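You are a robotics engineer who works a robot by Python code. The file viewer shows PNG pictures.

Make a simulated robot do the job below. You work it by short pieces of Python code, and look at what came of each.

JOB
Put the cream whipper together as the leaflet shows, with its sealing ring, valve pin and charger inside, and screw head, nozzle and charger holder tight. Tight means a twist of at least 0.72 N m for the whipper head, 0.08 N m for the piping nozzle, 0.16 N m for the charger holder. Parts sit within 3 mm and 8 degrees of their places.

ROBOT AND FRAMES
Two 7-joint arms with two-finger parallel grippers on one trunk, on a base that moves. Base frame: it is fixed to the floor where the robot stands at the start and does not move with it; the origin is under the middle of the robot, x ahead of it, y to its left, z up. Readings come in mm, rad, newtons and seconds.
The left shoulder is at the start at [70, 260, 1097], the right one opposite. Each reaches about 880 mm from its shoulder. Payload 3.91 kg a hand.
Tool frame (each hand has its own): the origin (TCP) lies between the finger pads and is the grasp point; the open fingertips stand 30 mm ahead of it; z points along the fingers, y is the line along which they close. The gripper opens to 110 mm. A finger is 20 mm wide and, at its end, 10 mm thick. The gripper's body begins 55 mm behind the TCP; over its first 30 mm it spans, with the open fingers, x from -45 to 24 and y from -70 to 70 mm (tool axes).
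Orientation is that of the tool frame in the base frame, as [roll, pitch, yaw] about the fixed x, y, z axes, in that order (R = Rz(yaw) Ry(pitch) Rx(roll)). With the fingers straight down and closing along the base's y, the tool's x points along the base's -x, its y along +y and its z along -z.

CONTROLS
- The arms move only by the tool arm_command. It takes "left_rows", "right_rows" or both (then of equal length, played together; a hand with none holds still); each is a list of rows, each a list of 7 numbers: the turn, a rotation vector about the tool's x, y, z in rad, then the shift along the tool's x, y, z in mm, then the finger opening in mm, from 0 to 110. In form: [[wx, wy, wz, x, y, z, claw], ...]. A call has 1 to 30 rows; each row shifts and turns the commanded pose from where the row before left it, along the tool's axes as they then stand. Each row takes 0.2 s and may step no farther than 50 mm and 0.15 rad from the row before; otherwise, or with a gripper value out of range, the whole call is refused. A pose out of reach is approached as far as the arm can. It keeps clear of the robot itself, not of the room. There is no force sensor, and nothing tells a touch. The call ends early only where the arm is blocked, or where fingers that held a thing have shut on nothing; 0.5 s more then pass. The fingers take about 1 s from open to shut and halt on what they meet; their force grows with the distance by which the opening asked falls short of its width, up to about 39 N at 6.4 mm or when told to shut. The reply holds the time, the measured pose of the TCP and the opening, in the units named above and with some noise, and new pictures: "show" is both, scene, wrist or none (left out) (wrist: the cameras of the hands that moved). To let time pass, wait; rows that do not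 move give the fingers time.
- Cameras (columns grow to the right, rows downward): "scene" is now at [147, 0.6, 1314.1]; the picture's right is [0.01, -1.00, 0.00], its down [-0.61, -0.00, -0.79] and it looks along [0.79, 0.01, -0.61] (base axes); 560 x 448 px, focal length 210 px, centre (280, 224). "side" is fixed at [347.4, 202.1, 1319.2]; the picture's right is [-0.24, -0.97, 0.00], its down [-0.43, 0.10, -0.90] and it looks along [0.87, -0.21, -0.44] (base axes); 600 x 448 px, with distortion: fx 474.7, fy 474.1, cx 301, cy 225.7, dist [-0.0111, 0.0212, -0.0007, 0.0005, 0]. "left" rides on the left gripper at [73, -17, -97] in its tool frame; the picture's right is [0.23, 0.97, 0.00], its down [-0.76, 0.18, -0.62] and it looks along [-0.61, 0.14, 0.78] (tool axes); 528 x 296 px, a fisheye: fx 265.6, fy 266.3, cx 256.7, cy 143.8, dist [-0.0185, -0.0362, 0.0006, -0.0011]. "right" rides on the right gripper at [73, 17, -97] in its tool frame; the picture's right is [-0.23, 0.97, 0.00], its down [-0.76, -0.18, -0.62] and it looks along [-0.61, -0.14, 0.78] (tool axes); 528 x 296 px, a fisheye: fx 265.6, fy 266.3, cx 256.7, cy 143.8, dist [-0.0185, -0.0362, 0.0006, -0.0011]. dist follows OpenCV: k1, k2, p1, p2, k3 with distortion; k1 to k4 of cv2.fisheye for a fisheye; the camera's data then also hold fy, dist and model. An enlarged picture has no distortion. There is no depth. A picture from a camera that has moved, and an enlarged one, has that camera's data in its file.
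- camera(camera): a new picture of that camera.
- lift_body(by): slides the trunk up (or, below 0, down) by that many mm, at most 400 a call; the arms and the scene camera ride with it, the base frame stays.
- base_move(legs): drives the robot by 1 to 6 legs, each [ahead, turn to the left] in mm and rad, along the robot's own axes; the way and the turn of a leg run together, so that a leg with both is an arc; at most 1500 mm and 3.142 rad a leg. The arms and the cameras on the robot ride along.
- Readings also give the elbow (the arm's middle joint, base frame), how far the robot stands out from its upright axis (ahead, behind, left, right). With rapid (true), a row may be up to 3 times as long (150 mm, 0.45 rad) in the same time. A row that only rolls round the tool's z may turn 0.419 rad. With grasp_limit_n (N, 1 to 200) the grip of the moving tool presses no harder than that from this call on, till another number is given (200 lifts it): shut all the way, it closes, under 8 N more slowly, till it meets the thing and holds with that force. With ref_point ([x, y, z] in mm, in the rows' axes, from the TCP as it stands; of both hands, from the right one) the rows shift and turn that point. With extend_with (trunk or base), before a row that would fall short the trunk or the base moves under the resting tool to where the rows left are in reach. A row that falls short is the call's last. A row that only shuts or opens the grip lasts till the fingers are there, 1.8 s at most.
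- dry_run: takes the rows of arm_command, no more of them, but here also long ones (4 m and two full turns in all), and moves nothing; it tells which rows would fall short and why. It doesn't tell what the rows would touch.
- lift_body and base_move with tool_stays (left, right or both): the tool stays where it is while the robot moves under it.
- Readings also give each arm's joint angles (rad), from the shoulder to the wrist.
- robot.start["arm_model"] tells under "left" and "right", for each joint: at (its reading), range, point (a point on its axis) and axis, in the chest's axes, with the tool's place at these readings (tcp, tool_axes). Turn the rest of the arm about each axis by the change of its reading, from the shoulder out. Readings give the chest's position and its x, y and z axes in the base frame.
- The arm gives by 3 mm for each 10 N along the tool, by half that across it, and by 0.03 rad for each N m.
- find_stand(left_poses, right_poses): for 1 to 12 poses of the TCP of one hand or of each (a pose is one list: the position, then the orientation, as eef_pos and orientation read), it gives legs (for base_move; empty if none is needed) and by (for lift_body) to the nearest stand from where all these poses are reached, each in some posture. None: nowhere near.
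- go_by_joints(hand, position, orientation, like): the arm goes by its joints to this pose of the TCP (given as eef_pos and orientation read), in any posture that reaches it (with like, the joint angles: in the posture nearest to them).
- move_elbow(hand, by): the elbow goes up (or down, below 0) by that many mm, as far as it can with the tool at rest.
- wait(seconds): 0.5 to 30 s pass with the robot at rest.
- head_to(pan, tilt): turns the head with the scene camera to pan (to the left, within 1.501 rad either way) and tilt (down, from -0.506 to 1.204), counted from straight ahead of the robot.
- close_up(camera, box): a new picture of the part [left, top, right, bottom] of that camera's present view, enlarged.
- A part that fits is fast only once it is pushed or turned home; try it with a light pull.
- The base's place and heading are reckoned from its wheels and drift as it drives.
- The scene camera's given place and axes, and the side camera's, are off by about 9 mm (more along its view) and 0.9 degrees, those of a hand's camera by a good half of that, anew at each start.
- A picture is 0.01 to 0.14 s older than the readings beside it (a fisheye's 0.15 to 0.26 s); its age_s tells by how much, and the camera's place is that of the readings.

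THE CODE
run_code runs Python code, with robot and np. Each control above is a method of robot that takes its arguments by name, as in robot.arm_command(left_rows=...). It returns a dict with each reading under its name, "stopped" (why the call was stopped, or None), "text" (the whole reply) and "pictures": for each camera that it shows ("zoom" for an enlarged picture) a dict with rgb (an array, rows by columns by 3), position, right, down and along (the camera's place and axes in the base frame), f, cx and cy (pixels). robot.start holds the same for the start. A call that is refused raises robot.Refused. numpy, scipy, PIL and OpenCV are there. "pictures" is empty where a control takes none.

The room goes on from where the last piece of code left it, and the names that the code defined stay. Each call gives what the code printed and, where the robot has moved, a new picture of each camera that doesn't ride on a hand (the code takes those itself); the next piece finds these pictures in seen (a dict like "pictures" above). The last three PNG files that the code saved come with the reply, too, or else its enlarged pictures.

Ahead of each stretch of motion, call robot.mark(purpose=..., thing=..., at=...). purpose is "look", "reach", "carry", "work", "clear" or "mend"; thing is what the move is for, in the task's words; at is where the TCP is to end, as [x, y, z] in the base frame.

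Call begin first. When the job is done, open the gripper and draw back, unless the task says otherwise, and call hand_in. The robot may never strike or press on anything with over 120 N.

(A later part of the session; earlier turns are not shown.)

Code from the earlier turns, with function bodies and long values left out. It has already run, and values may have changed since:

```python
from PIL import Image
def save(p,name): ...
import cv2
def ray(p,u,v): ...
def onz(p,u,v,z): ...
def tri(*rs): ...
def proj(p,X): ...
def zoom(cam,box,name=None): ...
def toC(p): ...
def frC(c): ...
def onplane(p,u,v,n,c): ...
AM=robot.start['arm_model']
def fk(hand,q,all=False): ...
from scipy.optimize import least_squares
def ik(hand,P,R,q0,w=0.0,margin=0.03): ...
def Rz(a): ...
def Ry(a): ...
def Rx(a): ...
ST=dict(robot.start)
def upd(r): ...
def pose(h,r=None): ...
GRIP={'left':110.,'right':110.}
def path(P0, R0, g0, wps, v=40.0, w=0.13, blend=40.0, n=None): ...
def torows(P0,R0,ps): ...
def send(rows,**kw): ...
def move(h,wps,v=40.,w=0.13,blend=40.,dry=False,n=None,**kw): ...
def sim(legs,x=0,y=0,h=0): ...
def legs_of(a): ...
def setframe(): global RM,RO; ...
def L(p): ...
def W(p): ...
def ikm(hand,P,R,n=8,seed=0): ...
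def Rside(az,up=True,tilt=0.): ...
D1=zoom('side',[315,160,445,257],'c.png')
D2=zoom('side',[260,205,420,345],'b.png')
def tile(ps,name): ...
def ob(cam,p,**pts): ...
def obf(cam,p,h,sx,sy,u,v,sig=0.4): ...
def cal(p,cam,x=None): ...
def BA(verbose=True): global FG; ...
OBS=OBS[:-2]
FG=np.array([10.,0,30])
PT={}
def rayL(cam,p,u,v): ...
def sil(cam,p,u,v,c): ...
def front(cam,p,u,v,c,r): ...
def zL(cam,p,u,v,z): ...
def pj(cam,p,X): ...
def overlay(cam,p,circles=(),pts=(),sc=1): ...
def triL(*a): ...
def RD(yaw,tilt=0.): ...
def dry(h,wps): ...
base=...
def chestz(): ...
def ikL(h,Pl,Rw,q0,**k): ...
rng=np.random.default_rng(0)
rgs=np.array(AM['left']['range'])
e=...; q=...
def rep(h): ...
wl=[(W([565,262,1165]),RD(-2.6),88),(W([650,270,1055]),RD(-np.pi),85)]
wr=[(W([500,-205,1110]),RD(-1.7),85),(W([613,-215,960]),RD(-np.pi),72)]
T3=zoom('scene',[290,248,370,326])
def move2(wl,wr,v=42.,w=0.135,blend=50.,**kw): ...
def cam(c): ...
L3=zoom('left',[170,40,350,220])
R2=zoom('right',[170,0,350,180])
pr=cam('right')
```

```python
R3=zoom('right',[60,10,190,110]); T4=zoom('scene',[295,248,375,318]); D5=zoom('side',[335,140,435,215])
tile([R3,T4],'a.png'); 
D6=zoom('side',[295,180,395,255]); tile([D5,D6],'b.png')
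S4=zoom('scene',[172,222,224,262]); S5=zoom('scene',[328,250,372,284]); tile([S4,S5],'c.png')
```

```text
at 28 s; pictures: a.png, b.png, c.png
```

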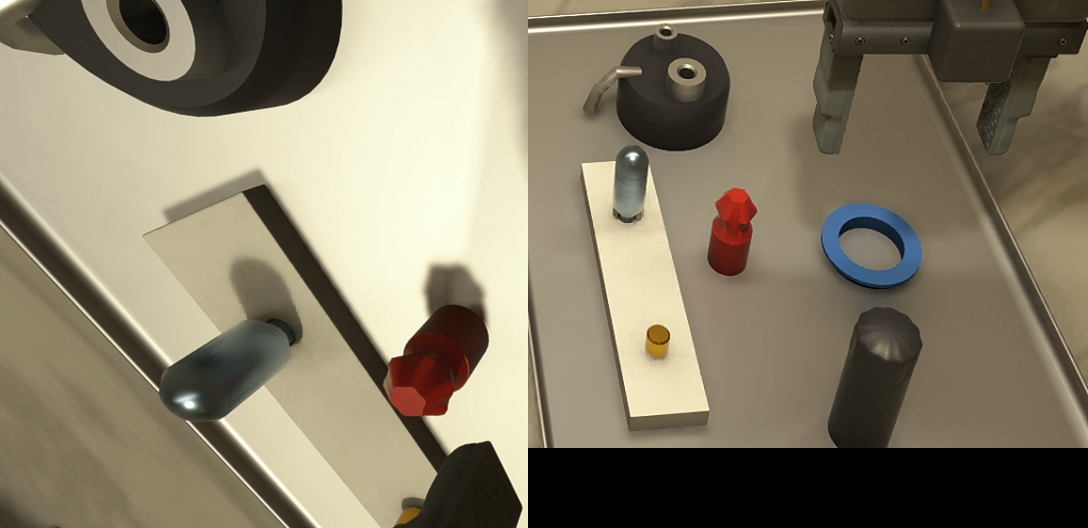

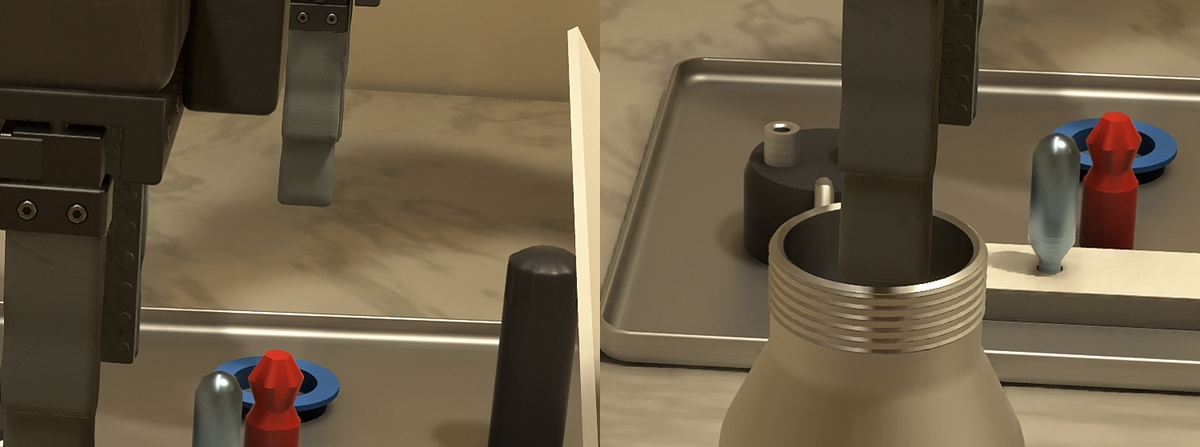

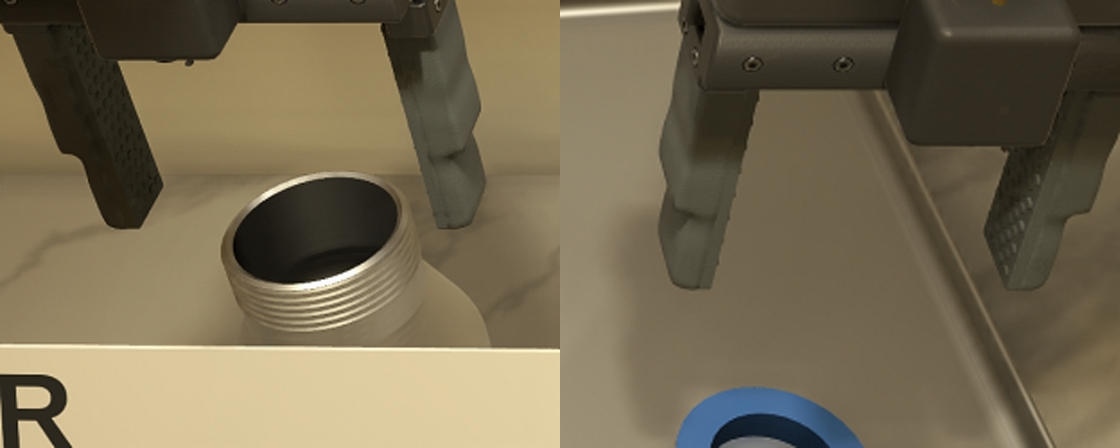

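```python
c=pj('left',L3,L(PT['mouth']))[0]; ob('left',L3,mouth=(c[0]-1.5,c[1]+1.5))
ob('right',R2,ring=(226,154.5)); ob('right',R3,noz=(408,401),bBL=(142,235))
ob('scene',T4,outp=(666-528,32),inp=(687.5-528,73),pin=(657.5-528,334),noz=(736-528,193),bFL=(630-528,416.5),bFR=(709-528,410),bBL=(581.5-528,163.5),ring=(871.5-528,244))
ob('scene',S4,mouth=(317,229))
obf('scene',S4,'left',-1,-1,141,229,.7);obf('scene',S4,'left',1,-1,164,187,.7);obf('scene',S4,'left',-1,1,436,229,.7)
obf('scene',S5,'right',-1,-1,152,290,.7);obf('scene',S5,'right',-1,1,445,291,.7);obf('scene',S5,'right',1,1,424,238,.7)
obf('side',D5,'left',-1,1,138,364,.7)
P,R=pose('right'); OBS+= [('side',D5,277,205,(P,R,1,-1,ST['right_gripper_width']+12),1.0),('side',D5,331,207,(P,R,-1,-1,ST['right_gripper_width']+12),1.0)]
BA()
tile([overlay('left',L3,[(L(PT['mouth']),23.7)]),overlay('right',R2,[(L(PT['ring']),26.6)])],'a.png')
m=L(PT['mouth'])
print('neck',sil('side',D1,38,315,m),sil('side',D1,206,315,m),'inner',sil('side',D1,49,281,m),sil('side',D1,196,281,m))
print('body',sil('side',D2,219,160,m),sil('side',D2,383,160,m),sil('side',D2,218,375,m),sil('side',D2,369,380,m),'bottom',front('side',D2,293,422,m,37))
```

```text
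scene [ 0.011 -0.015  0.007  0.488 -9.85  -3.264]
left [-0.012  0.006  0.001 -2.21  -4.992  1.679]
right [-0.009  0.013  0.003  3.725 -1.98   5.783]
side [ -0.004  -0.008   0.004 -40.467  -9.037  12.501]
FG [ 9.788  0.674 29.774] rms 0.7 [('left', 'noz', 1.7), ('left', 'ring', 1.2), ('left', 'bBL', 1.1), ('scene', 'noz', 1.1), ('scene', 'f', 1.1), ('scene', 'f', 1.4), ('side', 'f', 1.9), ('side', 'f', 2.7)]
bBL [673.2 -56.8 838.3]
bFL [514.1 -71.1 837.2]
bFR [ 517.6 -110.8  837.5]
inp [ 712.6 -120.4  873.2]
mouth [ 655.6  270.7 1011.5]
noz [ 617.  -135.2  879.9]
outp [ 746.5 -111.8  874. ]
pin [550.4 -87.9 852.1]
ring [ 620.3 -215.3  833.1]
neck [ 28.  998.4] [ -27.1 1000.5] inner [  24.6 1010.8] [ -23.3 1012.5]
body [ 40.6 951.8] [-39.3 955.3] [ 40.4 820.8] [-39.  822.5] bottom 820.6
at 28 s; pictures: a.png
```

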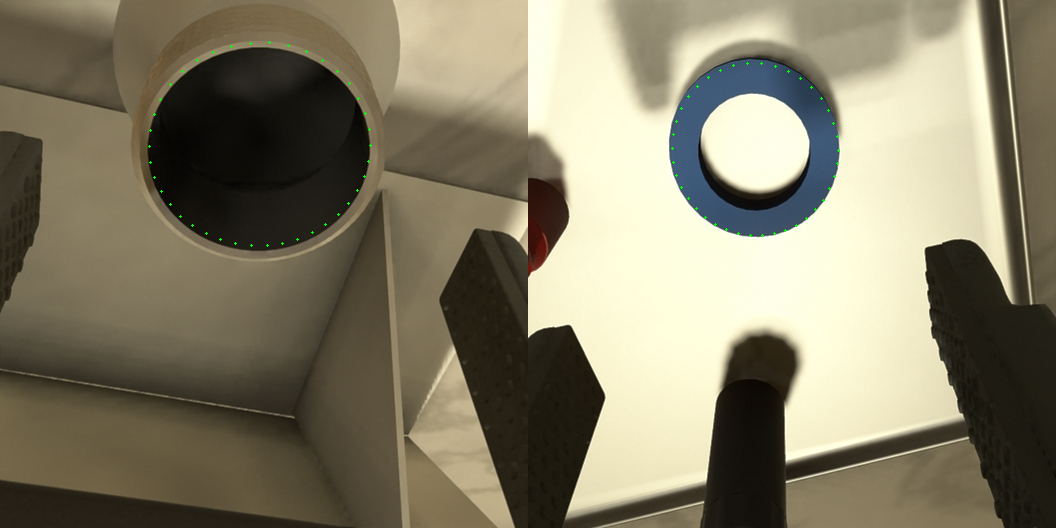

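```python
def mark(p,t,at): robot.mark(purpose=p,thing=t,at=[float(x) for x in W(at)])
def grip(h,g,**kw): return send({h:[[0,0,0,0,0,0,float(g)]]},**kw)
mark('reach','bottle',[656,271,1018])
move('left',[(W([656,271,1018]),RD(np.pi),75)],v=15)
grip('left',0); rep('left')
BX=np.array([375.,-75])
wl=[(W([655,255,1055]),None,None),(W([645,15,1058]),RD(-3.4),None),(W([470,5,1055]),RD(-3.9),None),(W([*BX,1045]),RD(-4.24),None),(W([*BX,1024]),None,None)]
print(dry('left',wl))
```

```text
left [ 655.6  272.3 1016.4] zax [-0.002  0.006 -1.   ] yaw 3.139 w 53.0 q [1.897, 0.293, -2.272, 1.107, -1.159, 0.541, -0.757] elb [ 427.  347. 1336.] chest 1238.5 t 30.6
every row is in reach
at 31 s; pictures: scene, side
```

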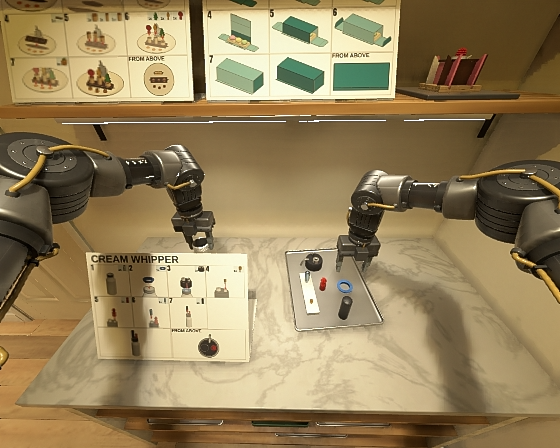

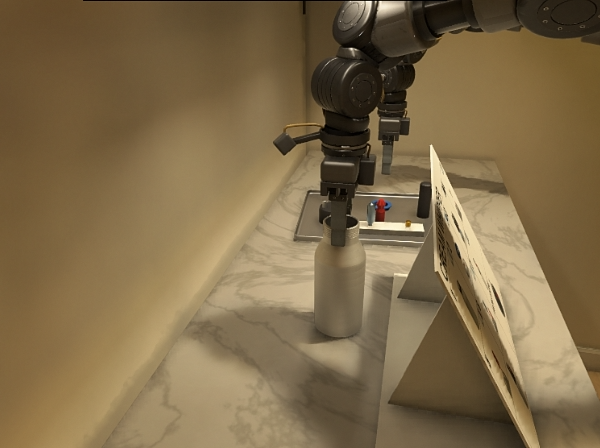

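```python
mark('carry','bottle',[*BX,1017])
move('left',[(W([655.6,268,1048]),RD(np.pi),None)],v=15); rep('left')
zoom('side',[260,195,440,345],'a.png')
```

```text
left [ 655.8  266.6 1049. ] zax [-0.001 -0.007 -1.   ] yaw 3.138 w 53.0 q [1.95, 0.283, -2.264, 1.105, -1.201, 0.585, -0.77] elb [ 421.  342. 1358.] chest 1238.5 t 32.6
at 33 s; pictures: scene, side, a.png
```

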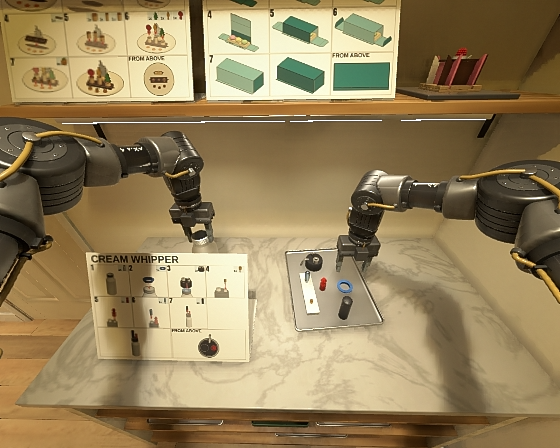

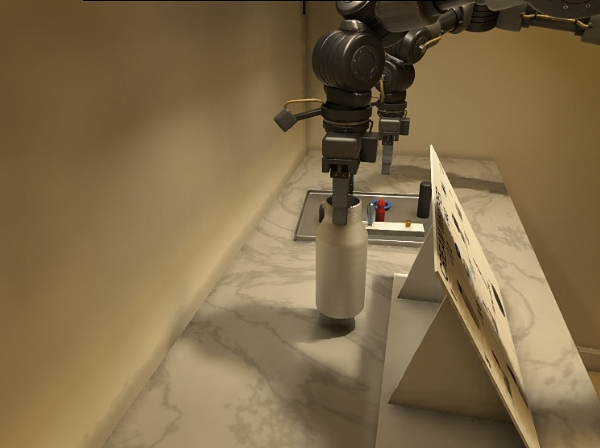

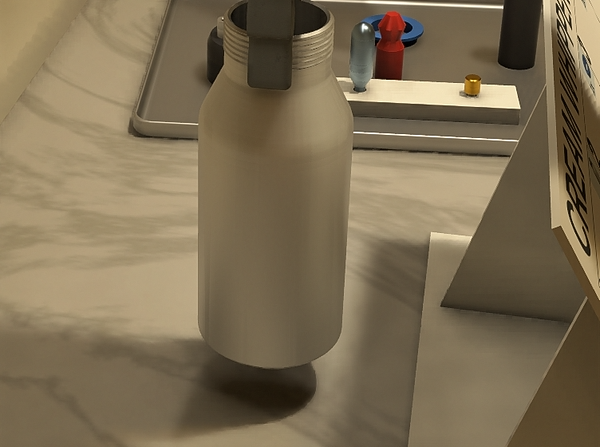

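```python
wl=[(W([645,15,1058]),RD(-3.4),None),(W([470,5,1055]),RD(-3.9),None),(W([*BX,1042]),RD(-4.24),None),(W([*BX,1024]),None,None)]
move('left',wl,v=32,blend=50); rep('left')
move('left',[(W([*BX,1015.5]),RD(-4.24),None)],v=4); rep('left')
zoom('scene',[270,310,380,400],'a.png')
Rs=RM@Rside(-1.1,True,0.15); PB=W([*BX,885])
wl=[(W([BX[0]-15,BX[1]+30,1030]),RM@Rside(-1.1,True,1.35),110),(PB-95*Rs[:,2]+[0,0,75],RM@Rside(-1.1,True,0.7),None),(PB-70*Rs[:,2]+[0,0,5],Rs,None),(PB,None,None)]
print(dry('left',wl))
```

```text
left [ 378.   -75.  1023.5] zax [-0.002  0.003 -1.   ] yaw 2.05 w 52.5 q [1.997, -0.23, -1.847, 1.838, -1.103, 0.305, -0.579] elb [ 405.  144. 1378.] chest 1238.2 t 37.0
left [ 373.   -75.9 1016.6] zax [ 0.006  0.002 -1.   ] yaw 2.041 w 52.5 q [1.984, -0.237, -1.854, 1.847, -1.1, 0.283, -0.578] elb [ 406.  142. 1375.] chest 1237.3 t 38.3
left hand would fall short: row 2 (row 2: joint 4 at its end (1 is at the shoulder); short by 16.0 mm and 0.122 rad; another posture of the arm reaches the last pose; with extend_with the robot looks for a place from which the rows are in reach)
at 38 s; pictures: scene, side, a.png
```

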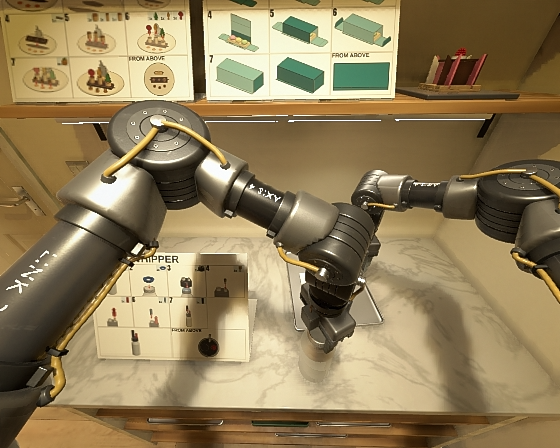

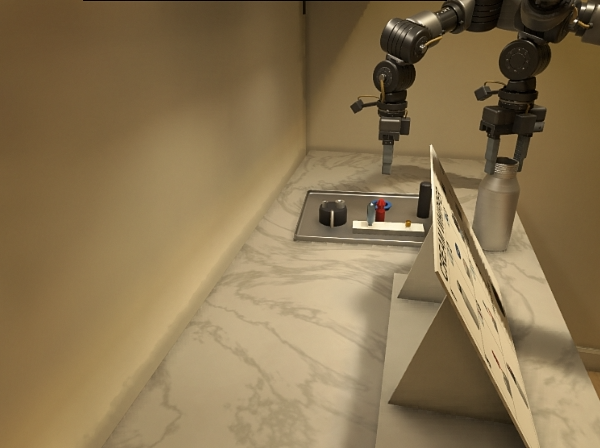

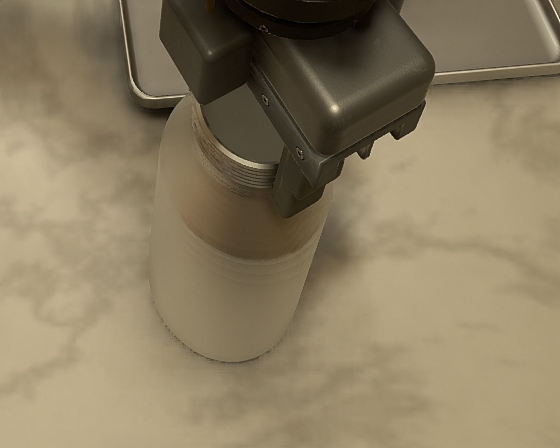

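```python
zoom('side',[440,150,560,260],'a.png')
for i in range(5):
    r=robot.camera(camera='left'); print(L(r['pictures']['left']['position']),r['pictures']['left']['along'],[k for k in r if k not in('pictures',)])
hd_=np.array([np.cos(-1.1),np.sin(-1.1),0]); B0=np.array([374,-75.5,0])
wl=[(W(B0-12*hd_+[0,0,1008]),RM@Rside(-1.1,True,1.25),110),(W(B0-22*hd_+[0,0,965]),RM@Rside(-1.1,True,0.75),None),(W(B0-18*hd_+[0,0,905]),RM@Rside(-1.1,True,0.25),None),(W(B0-5*hd_+[0,0,882]),RM@Rside(-1.1,True,0.13),None)]
print(dry('left',wl))
q=np.array(ST['left_joint angles'])
for P,R,g in path(*pose('left'),110,wl):
    q,e=ikL('left',L(P),R,q); print(q,round(e,1),(fk('left',q,True)[2][3]+[0,0,chestz()]).round())
```

```text
[ 421.686 -133.823 1115.   ] [-0.604 -0.146 -0.783] ['stopped', 'text', 'taken']
[ 421.686 -133.823 1115.   ] [-0.604 -0.146 -0.783] ['stopped', 'text', 'taken']
[ 421.686 -133.823 1115.   ] [-0.604 -0.146 -0.783] ['stopped', 'text', 'taken']
[ 421.686 -133.823 1115.   ] [-0.604 -0.146 -0.783] ['stopped', 'text', 'taken']
[ 421.686 -133.823 1115.   ] [-0.604 -0.146 -0.783] ['stopped', 'text', 'taken']
every row is in reach
[ 1.974 -0.204 -1.848  1.902 -1.077  0.209 -0.553] 0.0 [ 408.  154. 1373.]
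[ 1.955 -0.15  -1.842  1.999 -1.038  0.071 -0.514] 0.0 [ 416.  174. 1368.]
[ 1.924 -0.093 -1.846  2.102 -0.997 -0.1   -0.487] 0.0 [ 424.  195. 1359.]
[ 1.878 -0.047 -1.864  2.187 -0.959 -0.286 -0.485] 0.0 [ 431.  213. 1343.]
[ 1.811 -0.002 -1.89   2.255 -0.918 -0.483 -0.518] 0.0 [ 440.  230. 1318.]
[ 1.719  0.054 -1.912  2.304 -0.862 -0.68  -0.61 ] 0.0 [ 447.  251. 1283.]
[ 1.578  0.144 -1.908  2.331 -0.76  -0.858 -0.822] 0.0 [ 449.  285. 1230.]
[ 1.336  0.29  -1.837  2.328 -0.531 -0.975 -1.276] 0.0 [ 429.  340. 1143.]
[ 1.023  0.422 -1.729  2.297 -0.147 -0.958 -1.91 ] 0.0 [ 373.  387. 1047.]
[ 0.804  0.473 -1.678  2.245  0.15  -0.813 -2.332] 0.0 [320. 405. 991.]
[ 0.679  0.49  -1.668  2.17   0.314 -0.613 -2.531] 0.0 [286. 411. 964.]
[ 0.609  0.476 -1.671  2.065  0.399 -0.42  -2.604] 0.0 [268. 406. 948.]
[ 0.579  0.457 -1.672  1.994  0.434 -0.315 -2.622] 0.0 [261. 399. 940.]
at 38 s; pictures: scene, side, a.png
```

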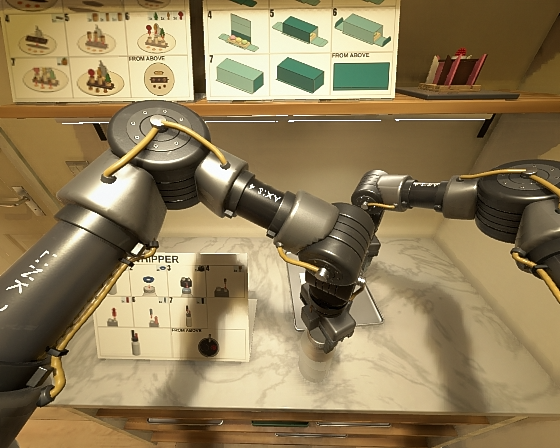

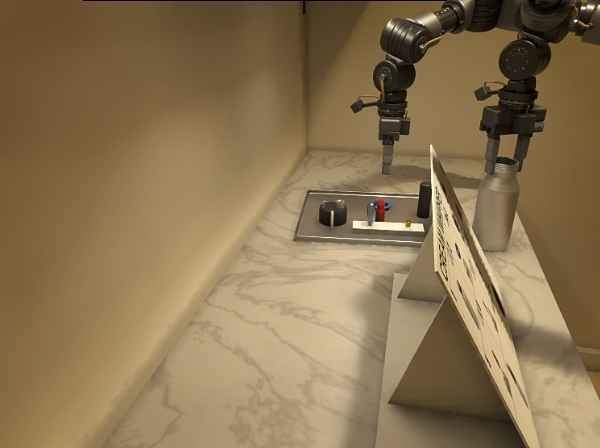

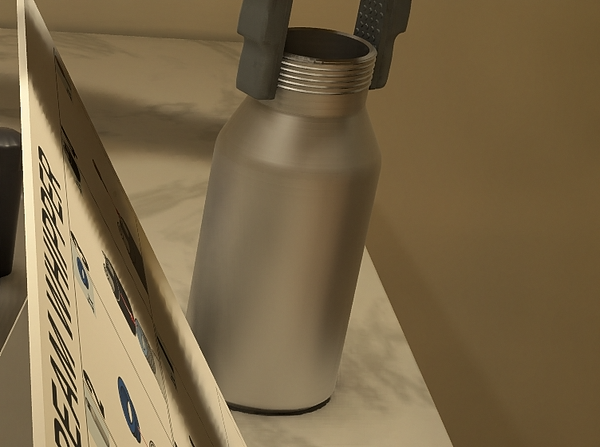

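```python
mark('reach','bottle (to hold it steady) and sealing ring',B0+[0,0,882])
grip('left',110)
wr=[(W([620,-215.3,876]),RD(np.pi),68)]
move2(wl,wr,v=25,w=0.09); rep('left');rep('right')
R4=zoom('right',[130,30,370,210]); S6=zoom('scene',[325,268,369,302]); D7=zoom('side',[355,180,410,222])
tile([overlay('right',R4,[(L(PT['ring']),27)]),overlay('scene',S6,[(L(PT['ring']),27)])],'a.png'); save(D7,'b.png')
pl=cam('left'); save(overlay('left',pl,[([374,-75.5,822],39.5)],sc=2),'c.png')
```

```text
left [370.9 -71.1 880.7] zax [ 0.448 -0.884 -0.129] yaw 2.096 w 110.2 q [0.527, 0.459, -1.611, 1.995, 0.389, -0.304, -2.642] elb [247. 400. 930.] chest 1238.2 t 43.6
right [ 618.6 -214.2  877.2] zax [-0.001 -0.007 -1.   ] yaw -3.138 w 67.0 q [1.609, 0.286, -2.086, 1.194, -1.115, 0.209, -0.627] elb [ 441. -342. 1236.] chest 1238.2 t 43.6
at 44 s; pictures: scene, side, a.png, b.png, c.png
```

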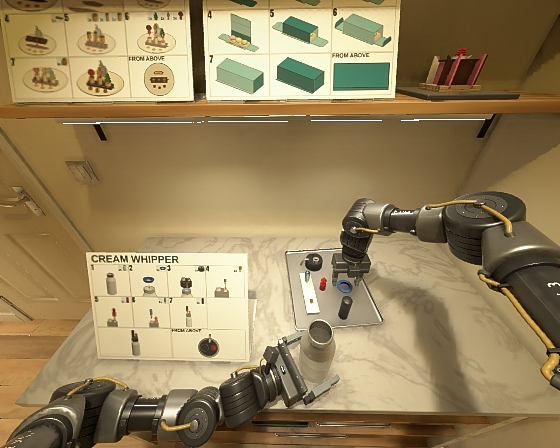

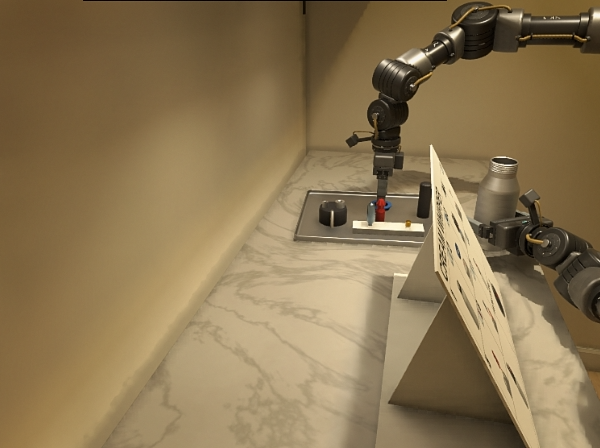

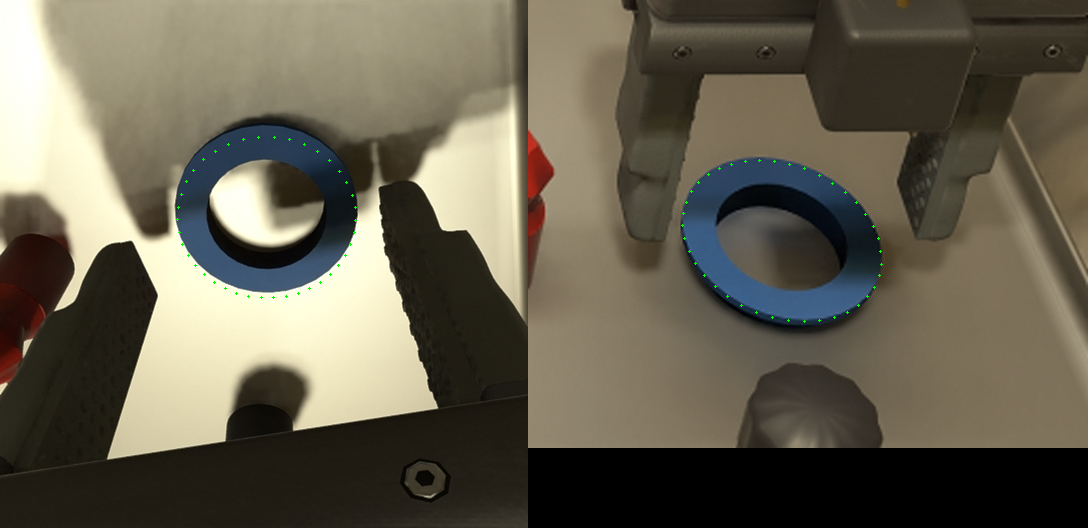

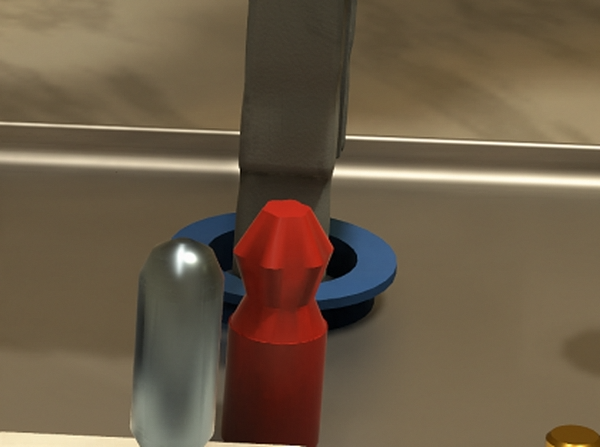

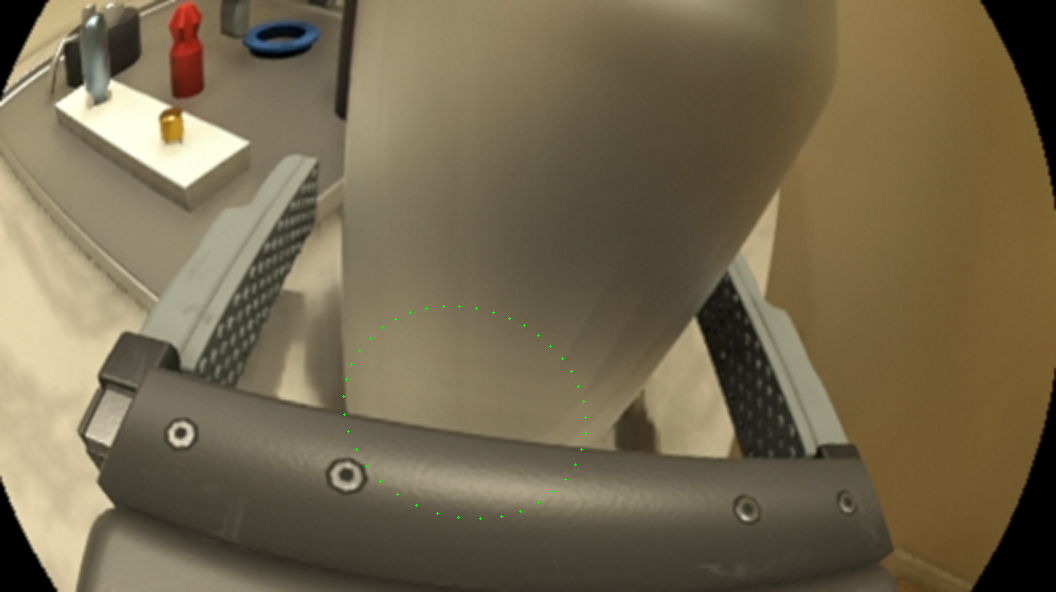

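```python
grip('left',0); rep('left'); rep('right')
S7=zoom('scene',[298,314,342,349]); D8=zoom('side',[478,145,530,185]); tile([S7,D8],'a.png')
L4=zoom('left',[85,0,175,60]); L5=zoom('left',[20,0,135,110]); tile([L4,L5],'b.png')
R4=zoom('right',[130,30,370,210]); S6=zoom('scene',[325,268,369,302])
def ell(p,mask):
    cs,_=cv2.findContours(mask.astype(np.uint8),cv2.RETR_EXTERNAL,cv2.CHAIN_APPROX_NONE); return max(cs,key=cv2.contourArea)[:,0].astype(float)
def blue(p):
    a=p['rgb'].astype(float); return (a[...,2]>a[...,0]*1.15+2)
def fitcirc(camn,p,pts,z=None,r=None,c0=None):
    rs=[rayL(camn,p,*q) for q in pts]; o=rs[0][0]; D=np.array([x[1] for x in rs])
    zz=z if z is not None else c0[2]
    X=o+D*((zz-o[2])/D[:,2:3]); s=least_squares(lambda c: np.hypot(X[:,0]-c[0],X[:,1]-c[1])-c[2],[*X[:,:2].mean(0),10],loss='soft_l1',f_scale=.3).x
    if r is None: return s
    return o+(np.array([s[0],s[1],zz])-o)*r/s[2]
for z in (829,831,833,835): print(z,fitcirc('right',R4,ell(R4,blue(R4))[::5],z),fitcirc('right',R2,ell(R2,blue(R2))[::5],z))
```

```text
left [371.3 -71.1 880.4] zax [ 0.45  -0.884 -0.129] yaw 2.098 w 78.1 q [0.527, 0.459, -1.609, 1.993, 0.389, -0.302, -2.641] elb [248. 402. 935.] chest 1238.2 t 45.1
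right [ 618.5 -214.3  877.3] zax [-0.001 -0.007 -1.   ] yaw -3.138 w 67.0 q [1.609, 0.286, -2.086, 1.194, -1.115, 0.209, -0.627] elb [ 441. -342. 1236.] chest 1238.2 t 45.1
829 [ 621.136 -215.49    28.028] [ 619.786 -214.778   27.587]
831 [ 622.129 -215.744   27.628] [ 620.348 -214.966   27.34 ]
833 [ 623.123 -215.998   27.227] [ 620.91  -215.154   27.094]
835 [ 624.116 -216.252   26.827] [ 621.471 -215.343   26.847]
at 45 s; pictures: scene, side, a.png, b.png
```

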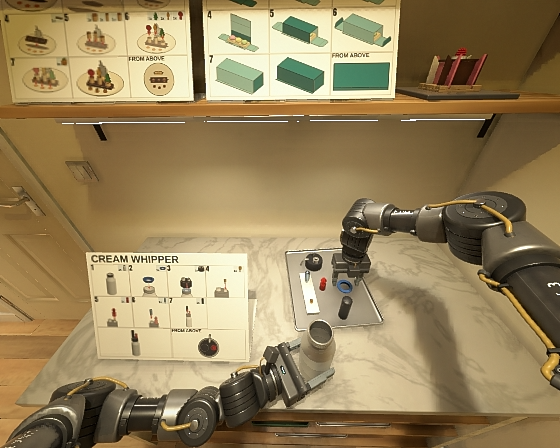

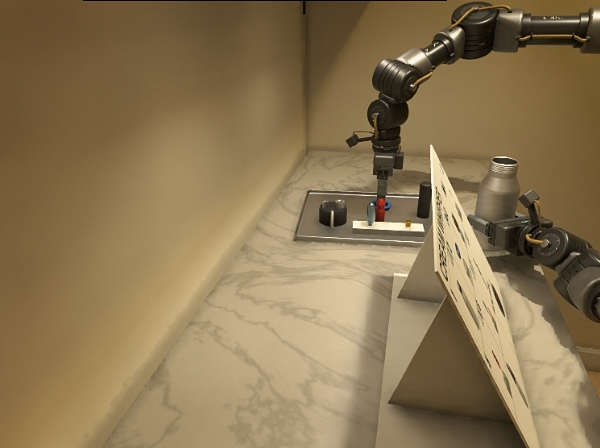

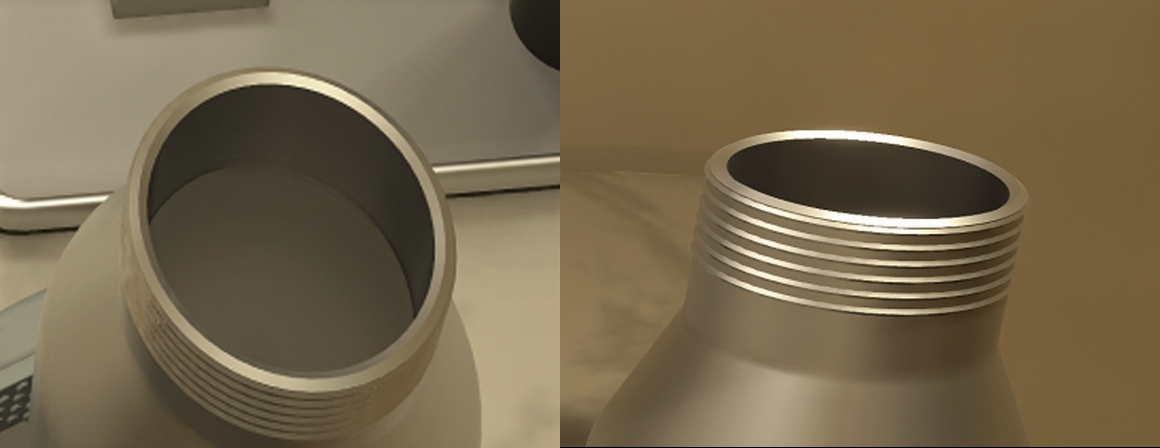

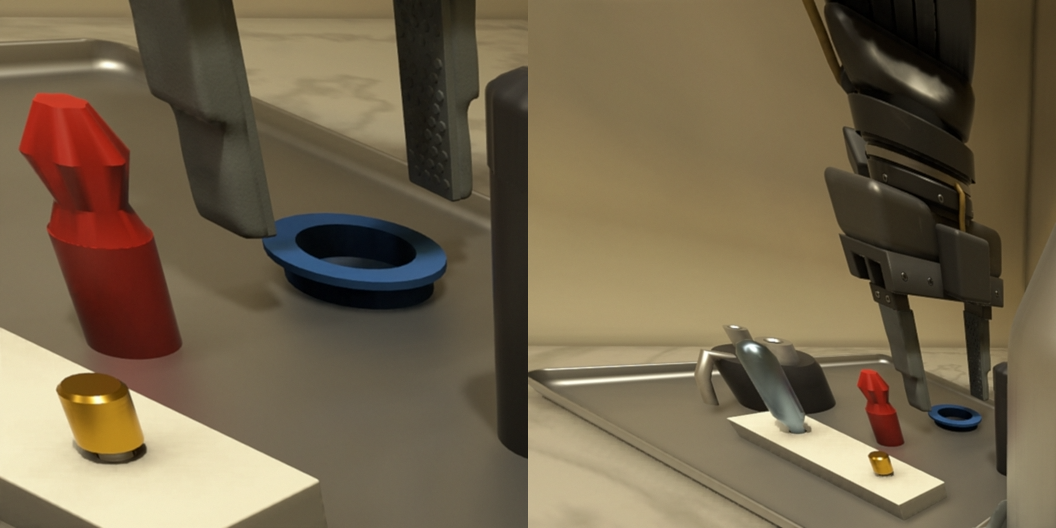

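```python
ob('left',L4,ring=(355,245.5),pin=(92,386),noz=(59,101),bFR=(319,481))
obf('left',L4,'right',1,1,409,179,.5);obf('left',L4,'right',-1,1,454,201,.5);obf('left',L4,'right',-1,-1,276,236,.5)
obf('scene',S6,'right',-1,-1,136,241,.5);obf('scene',S6,'right',-1,1,389,240,.5);obf('scene',S6,'right',1,1,368,182,.5); ob('scene',S6,ring=(254,236))
c=fitcirc('right',R4,ell(R4,blue(R4))[::5],833); ob('right',R4,ring=tuple(pj('right',R4,[c[0],c[1],833])[0]+[0,2]))
ob('scene',S7,mouth2=(291,226)); ob('side',D8,mouth2=(868-560,177.5))
BA()
def tipL(h,sx,sy):
    P,R=pose(h); return L(P+R@[sx*FG[0],sy*(ST[h+'_gripper_width']/2+FG[1]),FG[2]])
def off(camn,p,obs): return np.mean([np.array(uv)-pj(camn,p,tipL('right',sx,sy))[0] for sx,sy,uv in obs],0)
oL=off('left',L4,[(1,1,(409,179)),(-1,1,(454,201)),(-1,-1,(276,236))]); oS=off('scene',S6,[(-1,-1,(136,241)),(-1,1,(389,240)),(1,1,(368,182))]); print(oL,oS)
rg=triL(('left',L4,*(np.array([355,245.5])-oL)),('scene',S6,*(np.array([254,236])-oS)),('right',R4,OBS[-3][2],OBS[-3][3])); print(rg); rg=rg[0]
print('flange',front('left',L4,*(np.array([370,282])-oL),rg,27),front('left',L4,*(np.array([370,290])-oL),rg,27),'collar',sil('left',L4,*(np.array([287,280])-oL),rg),sil('left',L4,*(np.array([434,292])-oL),rg),front('left',L4,*(np.array([370,309])-oL),rg,22))
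```

```text
scene [ 0.011 -0.013  0.006 -0.652 -9.612 -3.823]
left [-0.009  0.007 -0.001 -2.53  -4.826  0.656]
right [-0.009  0.01   0.003  4.468 -2.395  6.121]
side [ -0.003  -0.007   0.004 -41.155  -7.124  12.608]
FG [ 9.838  1.049 30.502] rms 0.78 [('left', 'noz', 1.5), ('left', 'ring', 1.3), ('left', 'bBL', 1.0), ('side', 'ring', 1.3), ('left', 'mouth', 1.2), ('right', 'ring', 1.2), ('scene', 'noz', 1.0), ('scene', 'f', 2.3), ('scene', 'f', 1.4), ('scene', 'f', 1.8), ('side', 'f', 1.8), ('side', 'f', 2.1), ('right', 'ring', 1.9)]
bBL [673.1 -57.5 837.9]
bFL [513.8 -71.8 836.9]
bFR [ 517.2 -111.6  837.2]
inp [ 712.5 -121.3  872.7]
mouth [ 655.7  270.8 1010.5]
mouth2 [ 372.5  -77.4 1009.7]
noz [ 616.9 -136.   879.4]
outp [ 746.5 -112.7  873.5]
pin [550.1 -88.7 851.9]
ring [ 620.5 -216.4  832.8]
[0.96  1.208] [-2.305 -0.389]
(array([ 621.613, -217.166,  832.592]), [0.7095327695152132, 0.9433988429610052, 1.3061482324375033])
flange 832.9 830.4 collar [ 21.3 820.6] [-23.7 821.3] 822.3
at 45 s; pictures: none, as the robot has not moved
```

```python
mark('reach','sealing ring',[621.5,-216.5,858.5])
move('right',[(W([621.5,-216.5,858.5]),RD(np.pi),63)],v=8); rep('right')
grip('right',0,grasp_limit_n=14); rep('right'); rep('left')
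L4=zoom('left',[85,0,175,60]); R4=zoom('right',[130,30,370,210]); tile([L4,R4],'a.png')
```

```text
right [ 621.9 -215.5  858.8] zax [-0.002  0.003 -1.   ] yaw 3.136 w 63.8 q [1.573, 0.278, -2.094, 1.145, -1.087, 0.211, -0.648] elb [ 441. -338. 1224.] chest 1238.2 t 46.3
right [ 622.5 -215.8  859.3] zax [-0.002  0.003 -1.   ] yaw 3.136 w 53.3 q [1.573, 0.278, -2.094, 1.141, -1.089, 0.215, -0.649] elb [ 441. -338. 1224.] chest 1238.2 t 47.9
left [371.3 -71.1 880.4] zax [ 0.45  -0.884 -0.129] yaw 2.098 w 78.1 q [0.527, 0.459, -1.609, 1.993, 0.389, -0.302, -2.641] elb [248. 402. 931.] chest 1238.2 t 47.9
at 48 s; pictures: scene, side, a.png
```

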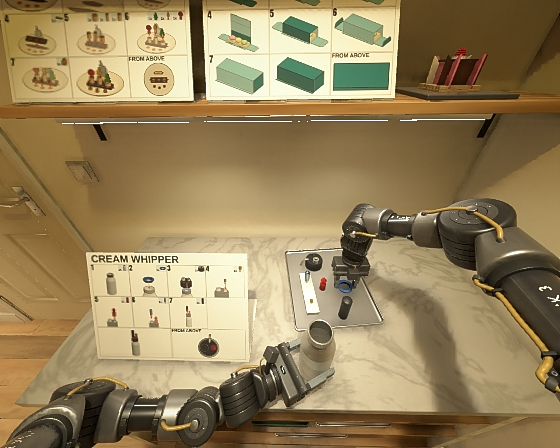

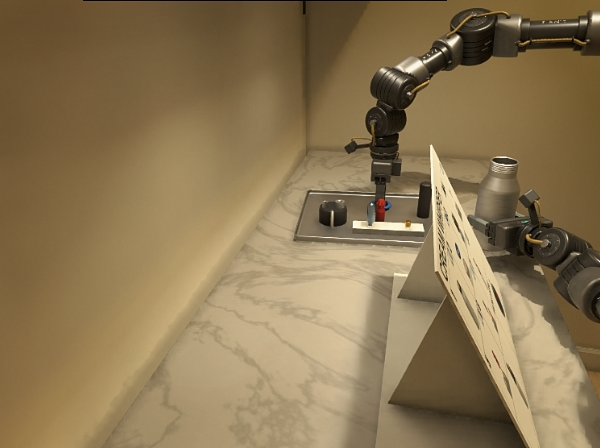

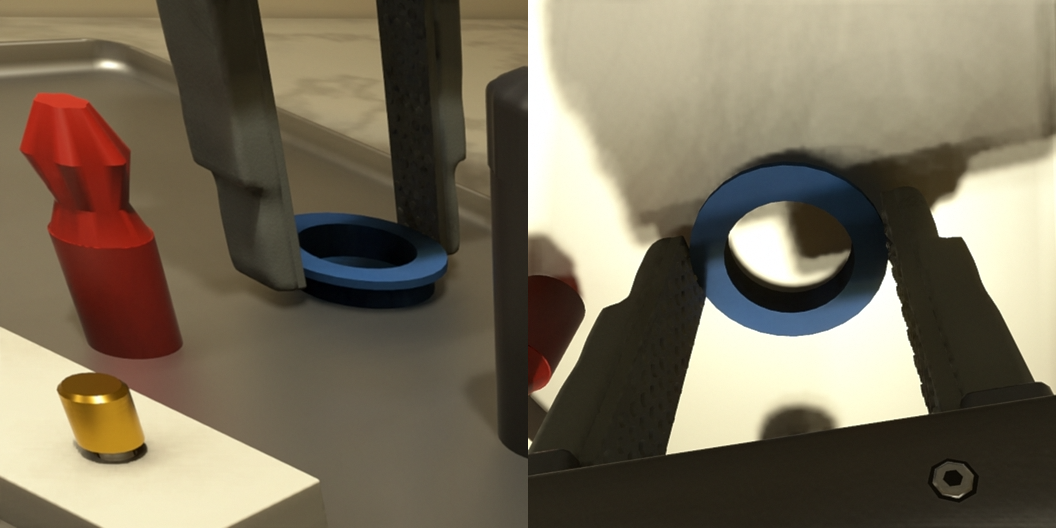

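```python
MO=L(PT['mouth2'])
mark('carry','sealing ring',[MO[0],MO[1],1039])
wr=[(W([620,-214,990]),None,None),(W([MO[0]+15,MO[1]-8,1100]),None,None),(W([MO[0]+.5,MO[1],1054]),RD(np.pi),None)]
print(dry('right',wr))
move('right',wr,v=35); rep('right')
def three(sb=[298,300,346,346],db=[470,125,542,185],rb=[130,30,370,210]):
    global SZ,DZ,RZ
    SZ=zoom('scene',sb); DZ=zoom('side',db); RZ=zoom('right',rb); save(SZ,'a.png'); save(DZ,'b.png'); save(RZ,'c.png')
three()
```

```text
every row is in reach
right [ 372.2  -78.2 1052. ] zax [ 0.002  0.002 -1.   ] yaw -3.141 w 53.3 q [2.018, 0.188, -1.798, 2.269, -1.178, 0.248, 0.506] elb [ 415. -304. 1397.] chest 1238.6 t 51.3
at 51 s; pictures: scene, side, a.png, b.png, c.png
```

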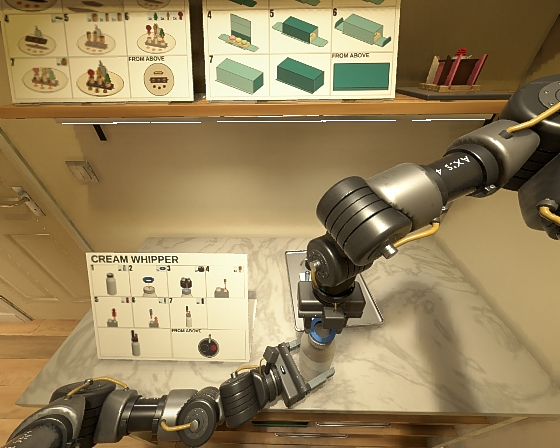

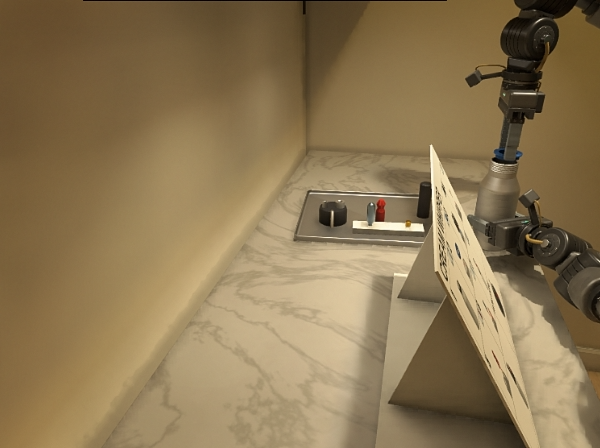

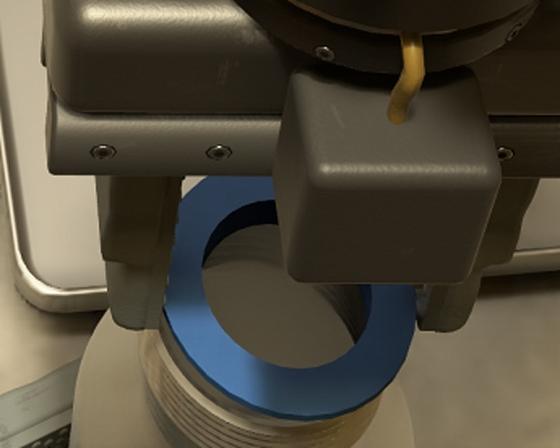

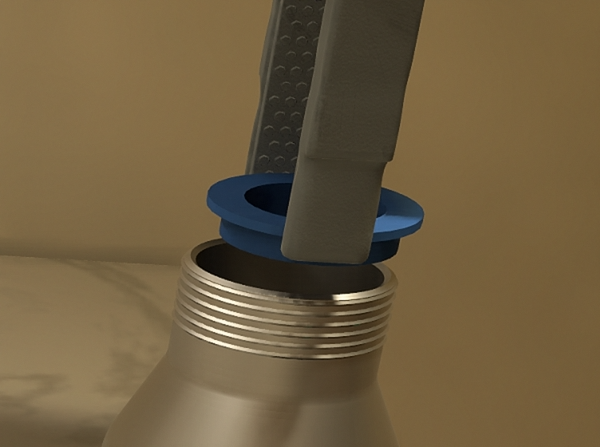

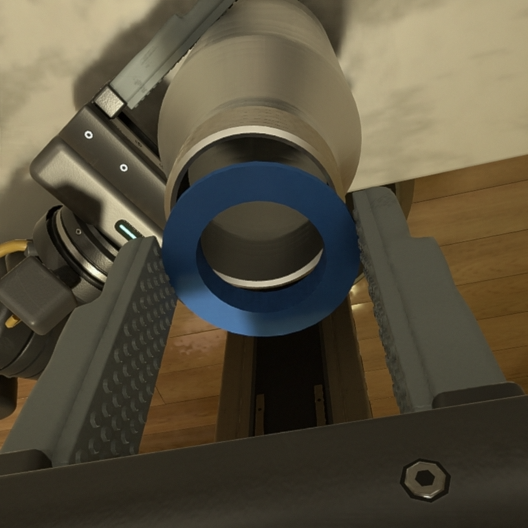

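```python
def fit3(views,c0,r=None,r0=10):
    # horizontal circle from edge pixels in several views
    rs=[rayL(cn,p,*q) for cn,p,pts in views for q in pts]; o=np.array([x[0] for x in rs]); D=np.array([x[1] for x in rs])
    def f(c):
        X=o+D*((c[2]-o[:,2:3])/D[:,2:3]); e=X[:,:2]-c[:2]; n=np.linalg.norm(e,axis=1)
        t=np.c_[-e[:,1],e[:,0],0*n]/n[:,None]; m=np.cross(t,D); m/=np.linalg.norm(m,axis=1)[:,None]
        return np.r_[(n-(r or c[3]))*np.abs((m[:,:2]*e).sum(1)/n),1e-3*(c[3]-r0)]
    s=least_squares(f,[*c0,r0]); return s.x,round(float(np.abs(s.fun).max()),2)
print('ring',fit3([('side',DZ,[(207,194),(424,216),(260,175),(400,195)]),('scene',SZ,[(164,290),(300,414),(230,394),(400,366),(415,320)])],[372,-78,1025],r0=27))
print('ring handcam',fitcirc('right',RZ,ell(RZ,blue(RZ))[::5],r=27.1,c0=[0,0,1025]))
print('mouth handcam',fitcirc('right',RZ,[(257,134),(175,196),(330,184),(262,280),(205,150),(300,149)],z=1009.7))
print('mouth',MO)
print('side only',sil('side',DZ,207,194,MO),sil('side',DZ,424,216,MO),sil('side',DZ,220,235,MO),sil('side',DZ,399,250,MO),sil('side',DZ,183,260,MO),sil('side',DZ,398,283,MO))
```

```text
ring (array([ 369.535,  -78.898, 1027.506,   27.057]), 0.55)
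ring handcam [ 373.245  -79.119 1028.316]
mouth handcam [377.642 -77.957  23.462]
mouth [ 372.542  -77.364 1009.698]
side only [  24.7 1027.8] [ -29.8 1028.4] [  19.5 1016.7] [ -25.5 1018.3] [  27.8 1008.6] [ -26.9 1009.2]
at 51 s; pictures: none, as the robot has not moved
```

```python
def rel(h,ds,g=None,roll=0.,**kw):
    # ds: list of shifts in local axes, one per row
    R=pose(h)[1]; rows=[]
    for d in ds:
        rows.append([0,0,float(roll),*map(float,R.T@RM@np.array(d,float)),float(GRIP[h] if g is None else g)]); R=R@Rz(roll)
    return send({h:rows},**kw)
rel('right',[[2,0.8,-2],[1.2,0.4,-3]]); rep('right'); three()
```

```text
right [ 375.   -75.7 1046.6] zax [ 0.006  0.003 -1.   ] yaw -3.139 w 53.3 q [2.005, 0.18, -1.806, 2.258, -1.182, 0.229, 0.501] elb [ 418. -296. 1390.] chest 1238.6 t 52.2
at 52 s; pictures: scene, side, a.png, b.png, c.png
```

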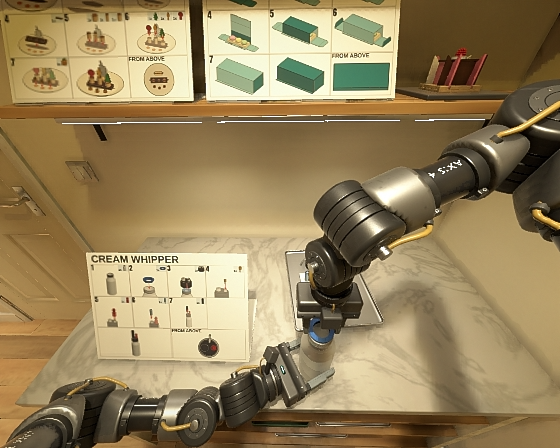

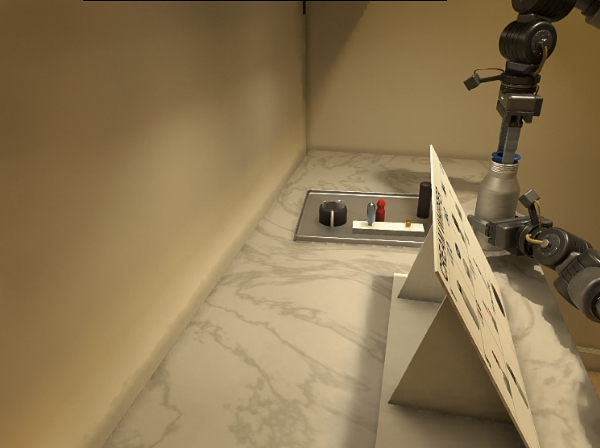

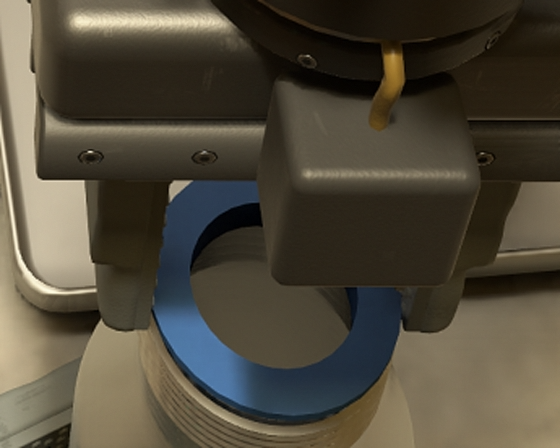

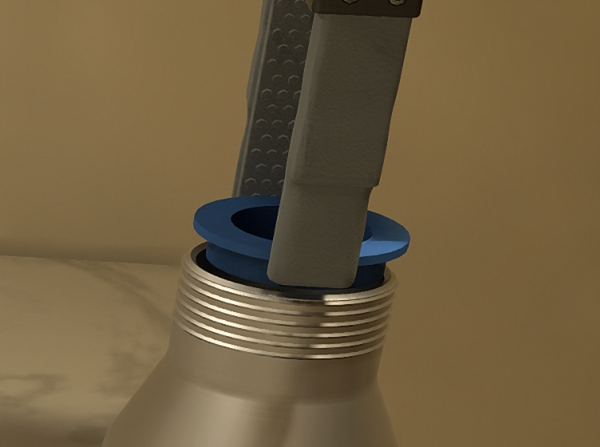

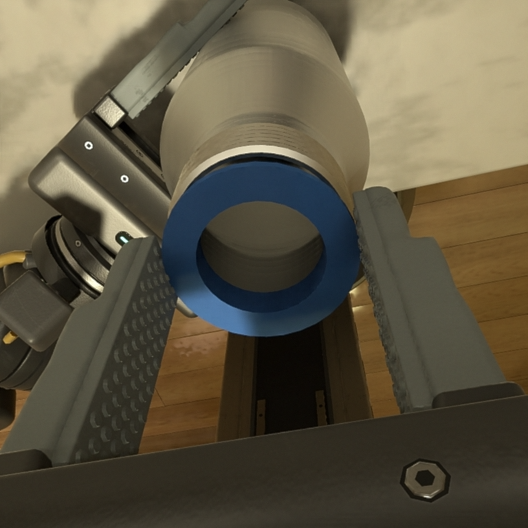

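```python
rel('right',[[0,-0.4,-2],[0,-0.2,-3],[0,0,-3],[0,0,-2.5]]); rep('right'); three()
```

```text
right [ 374.6  -77.6 1039.7] zax [ 0.011  0.006 -1.   ] yaw -3.138 w 53.3 q [1.99, 0.183, -1.817, 2.264, -1.18, 0.201, 0.499] elb [ 422. -300. 1386.] chest 1238.6 t 53.2
at 53 s; pictures: scene, side, a.png, b.png, c.png
```

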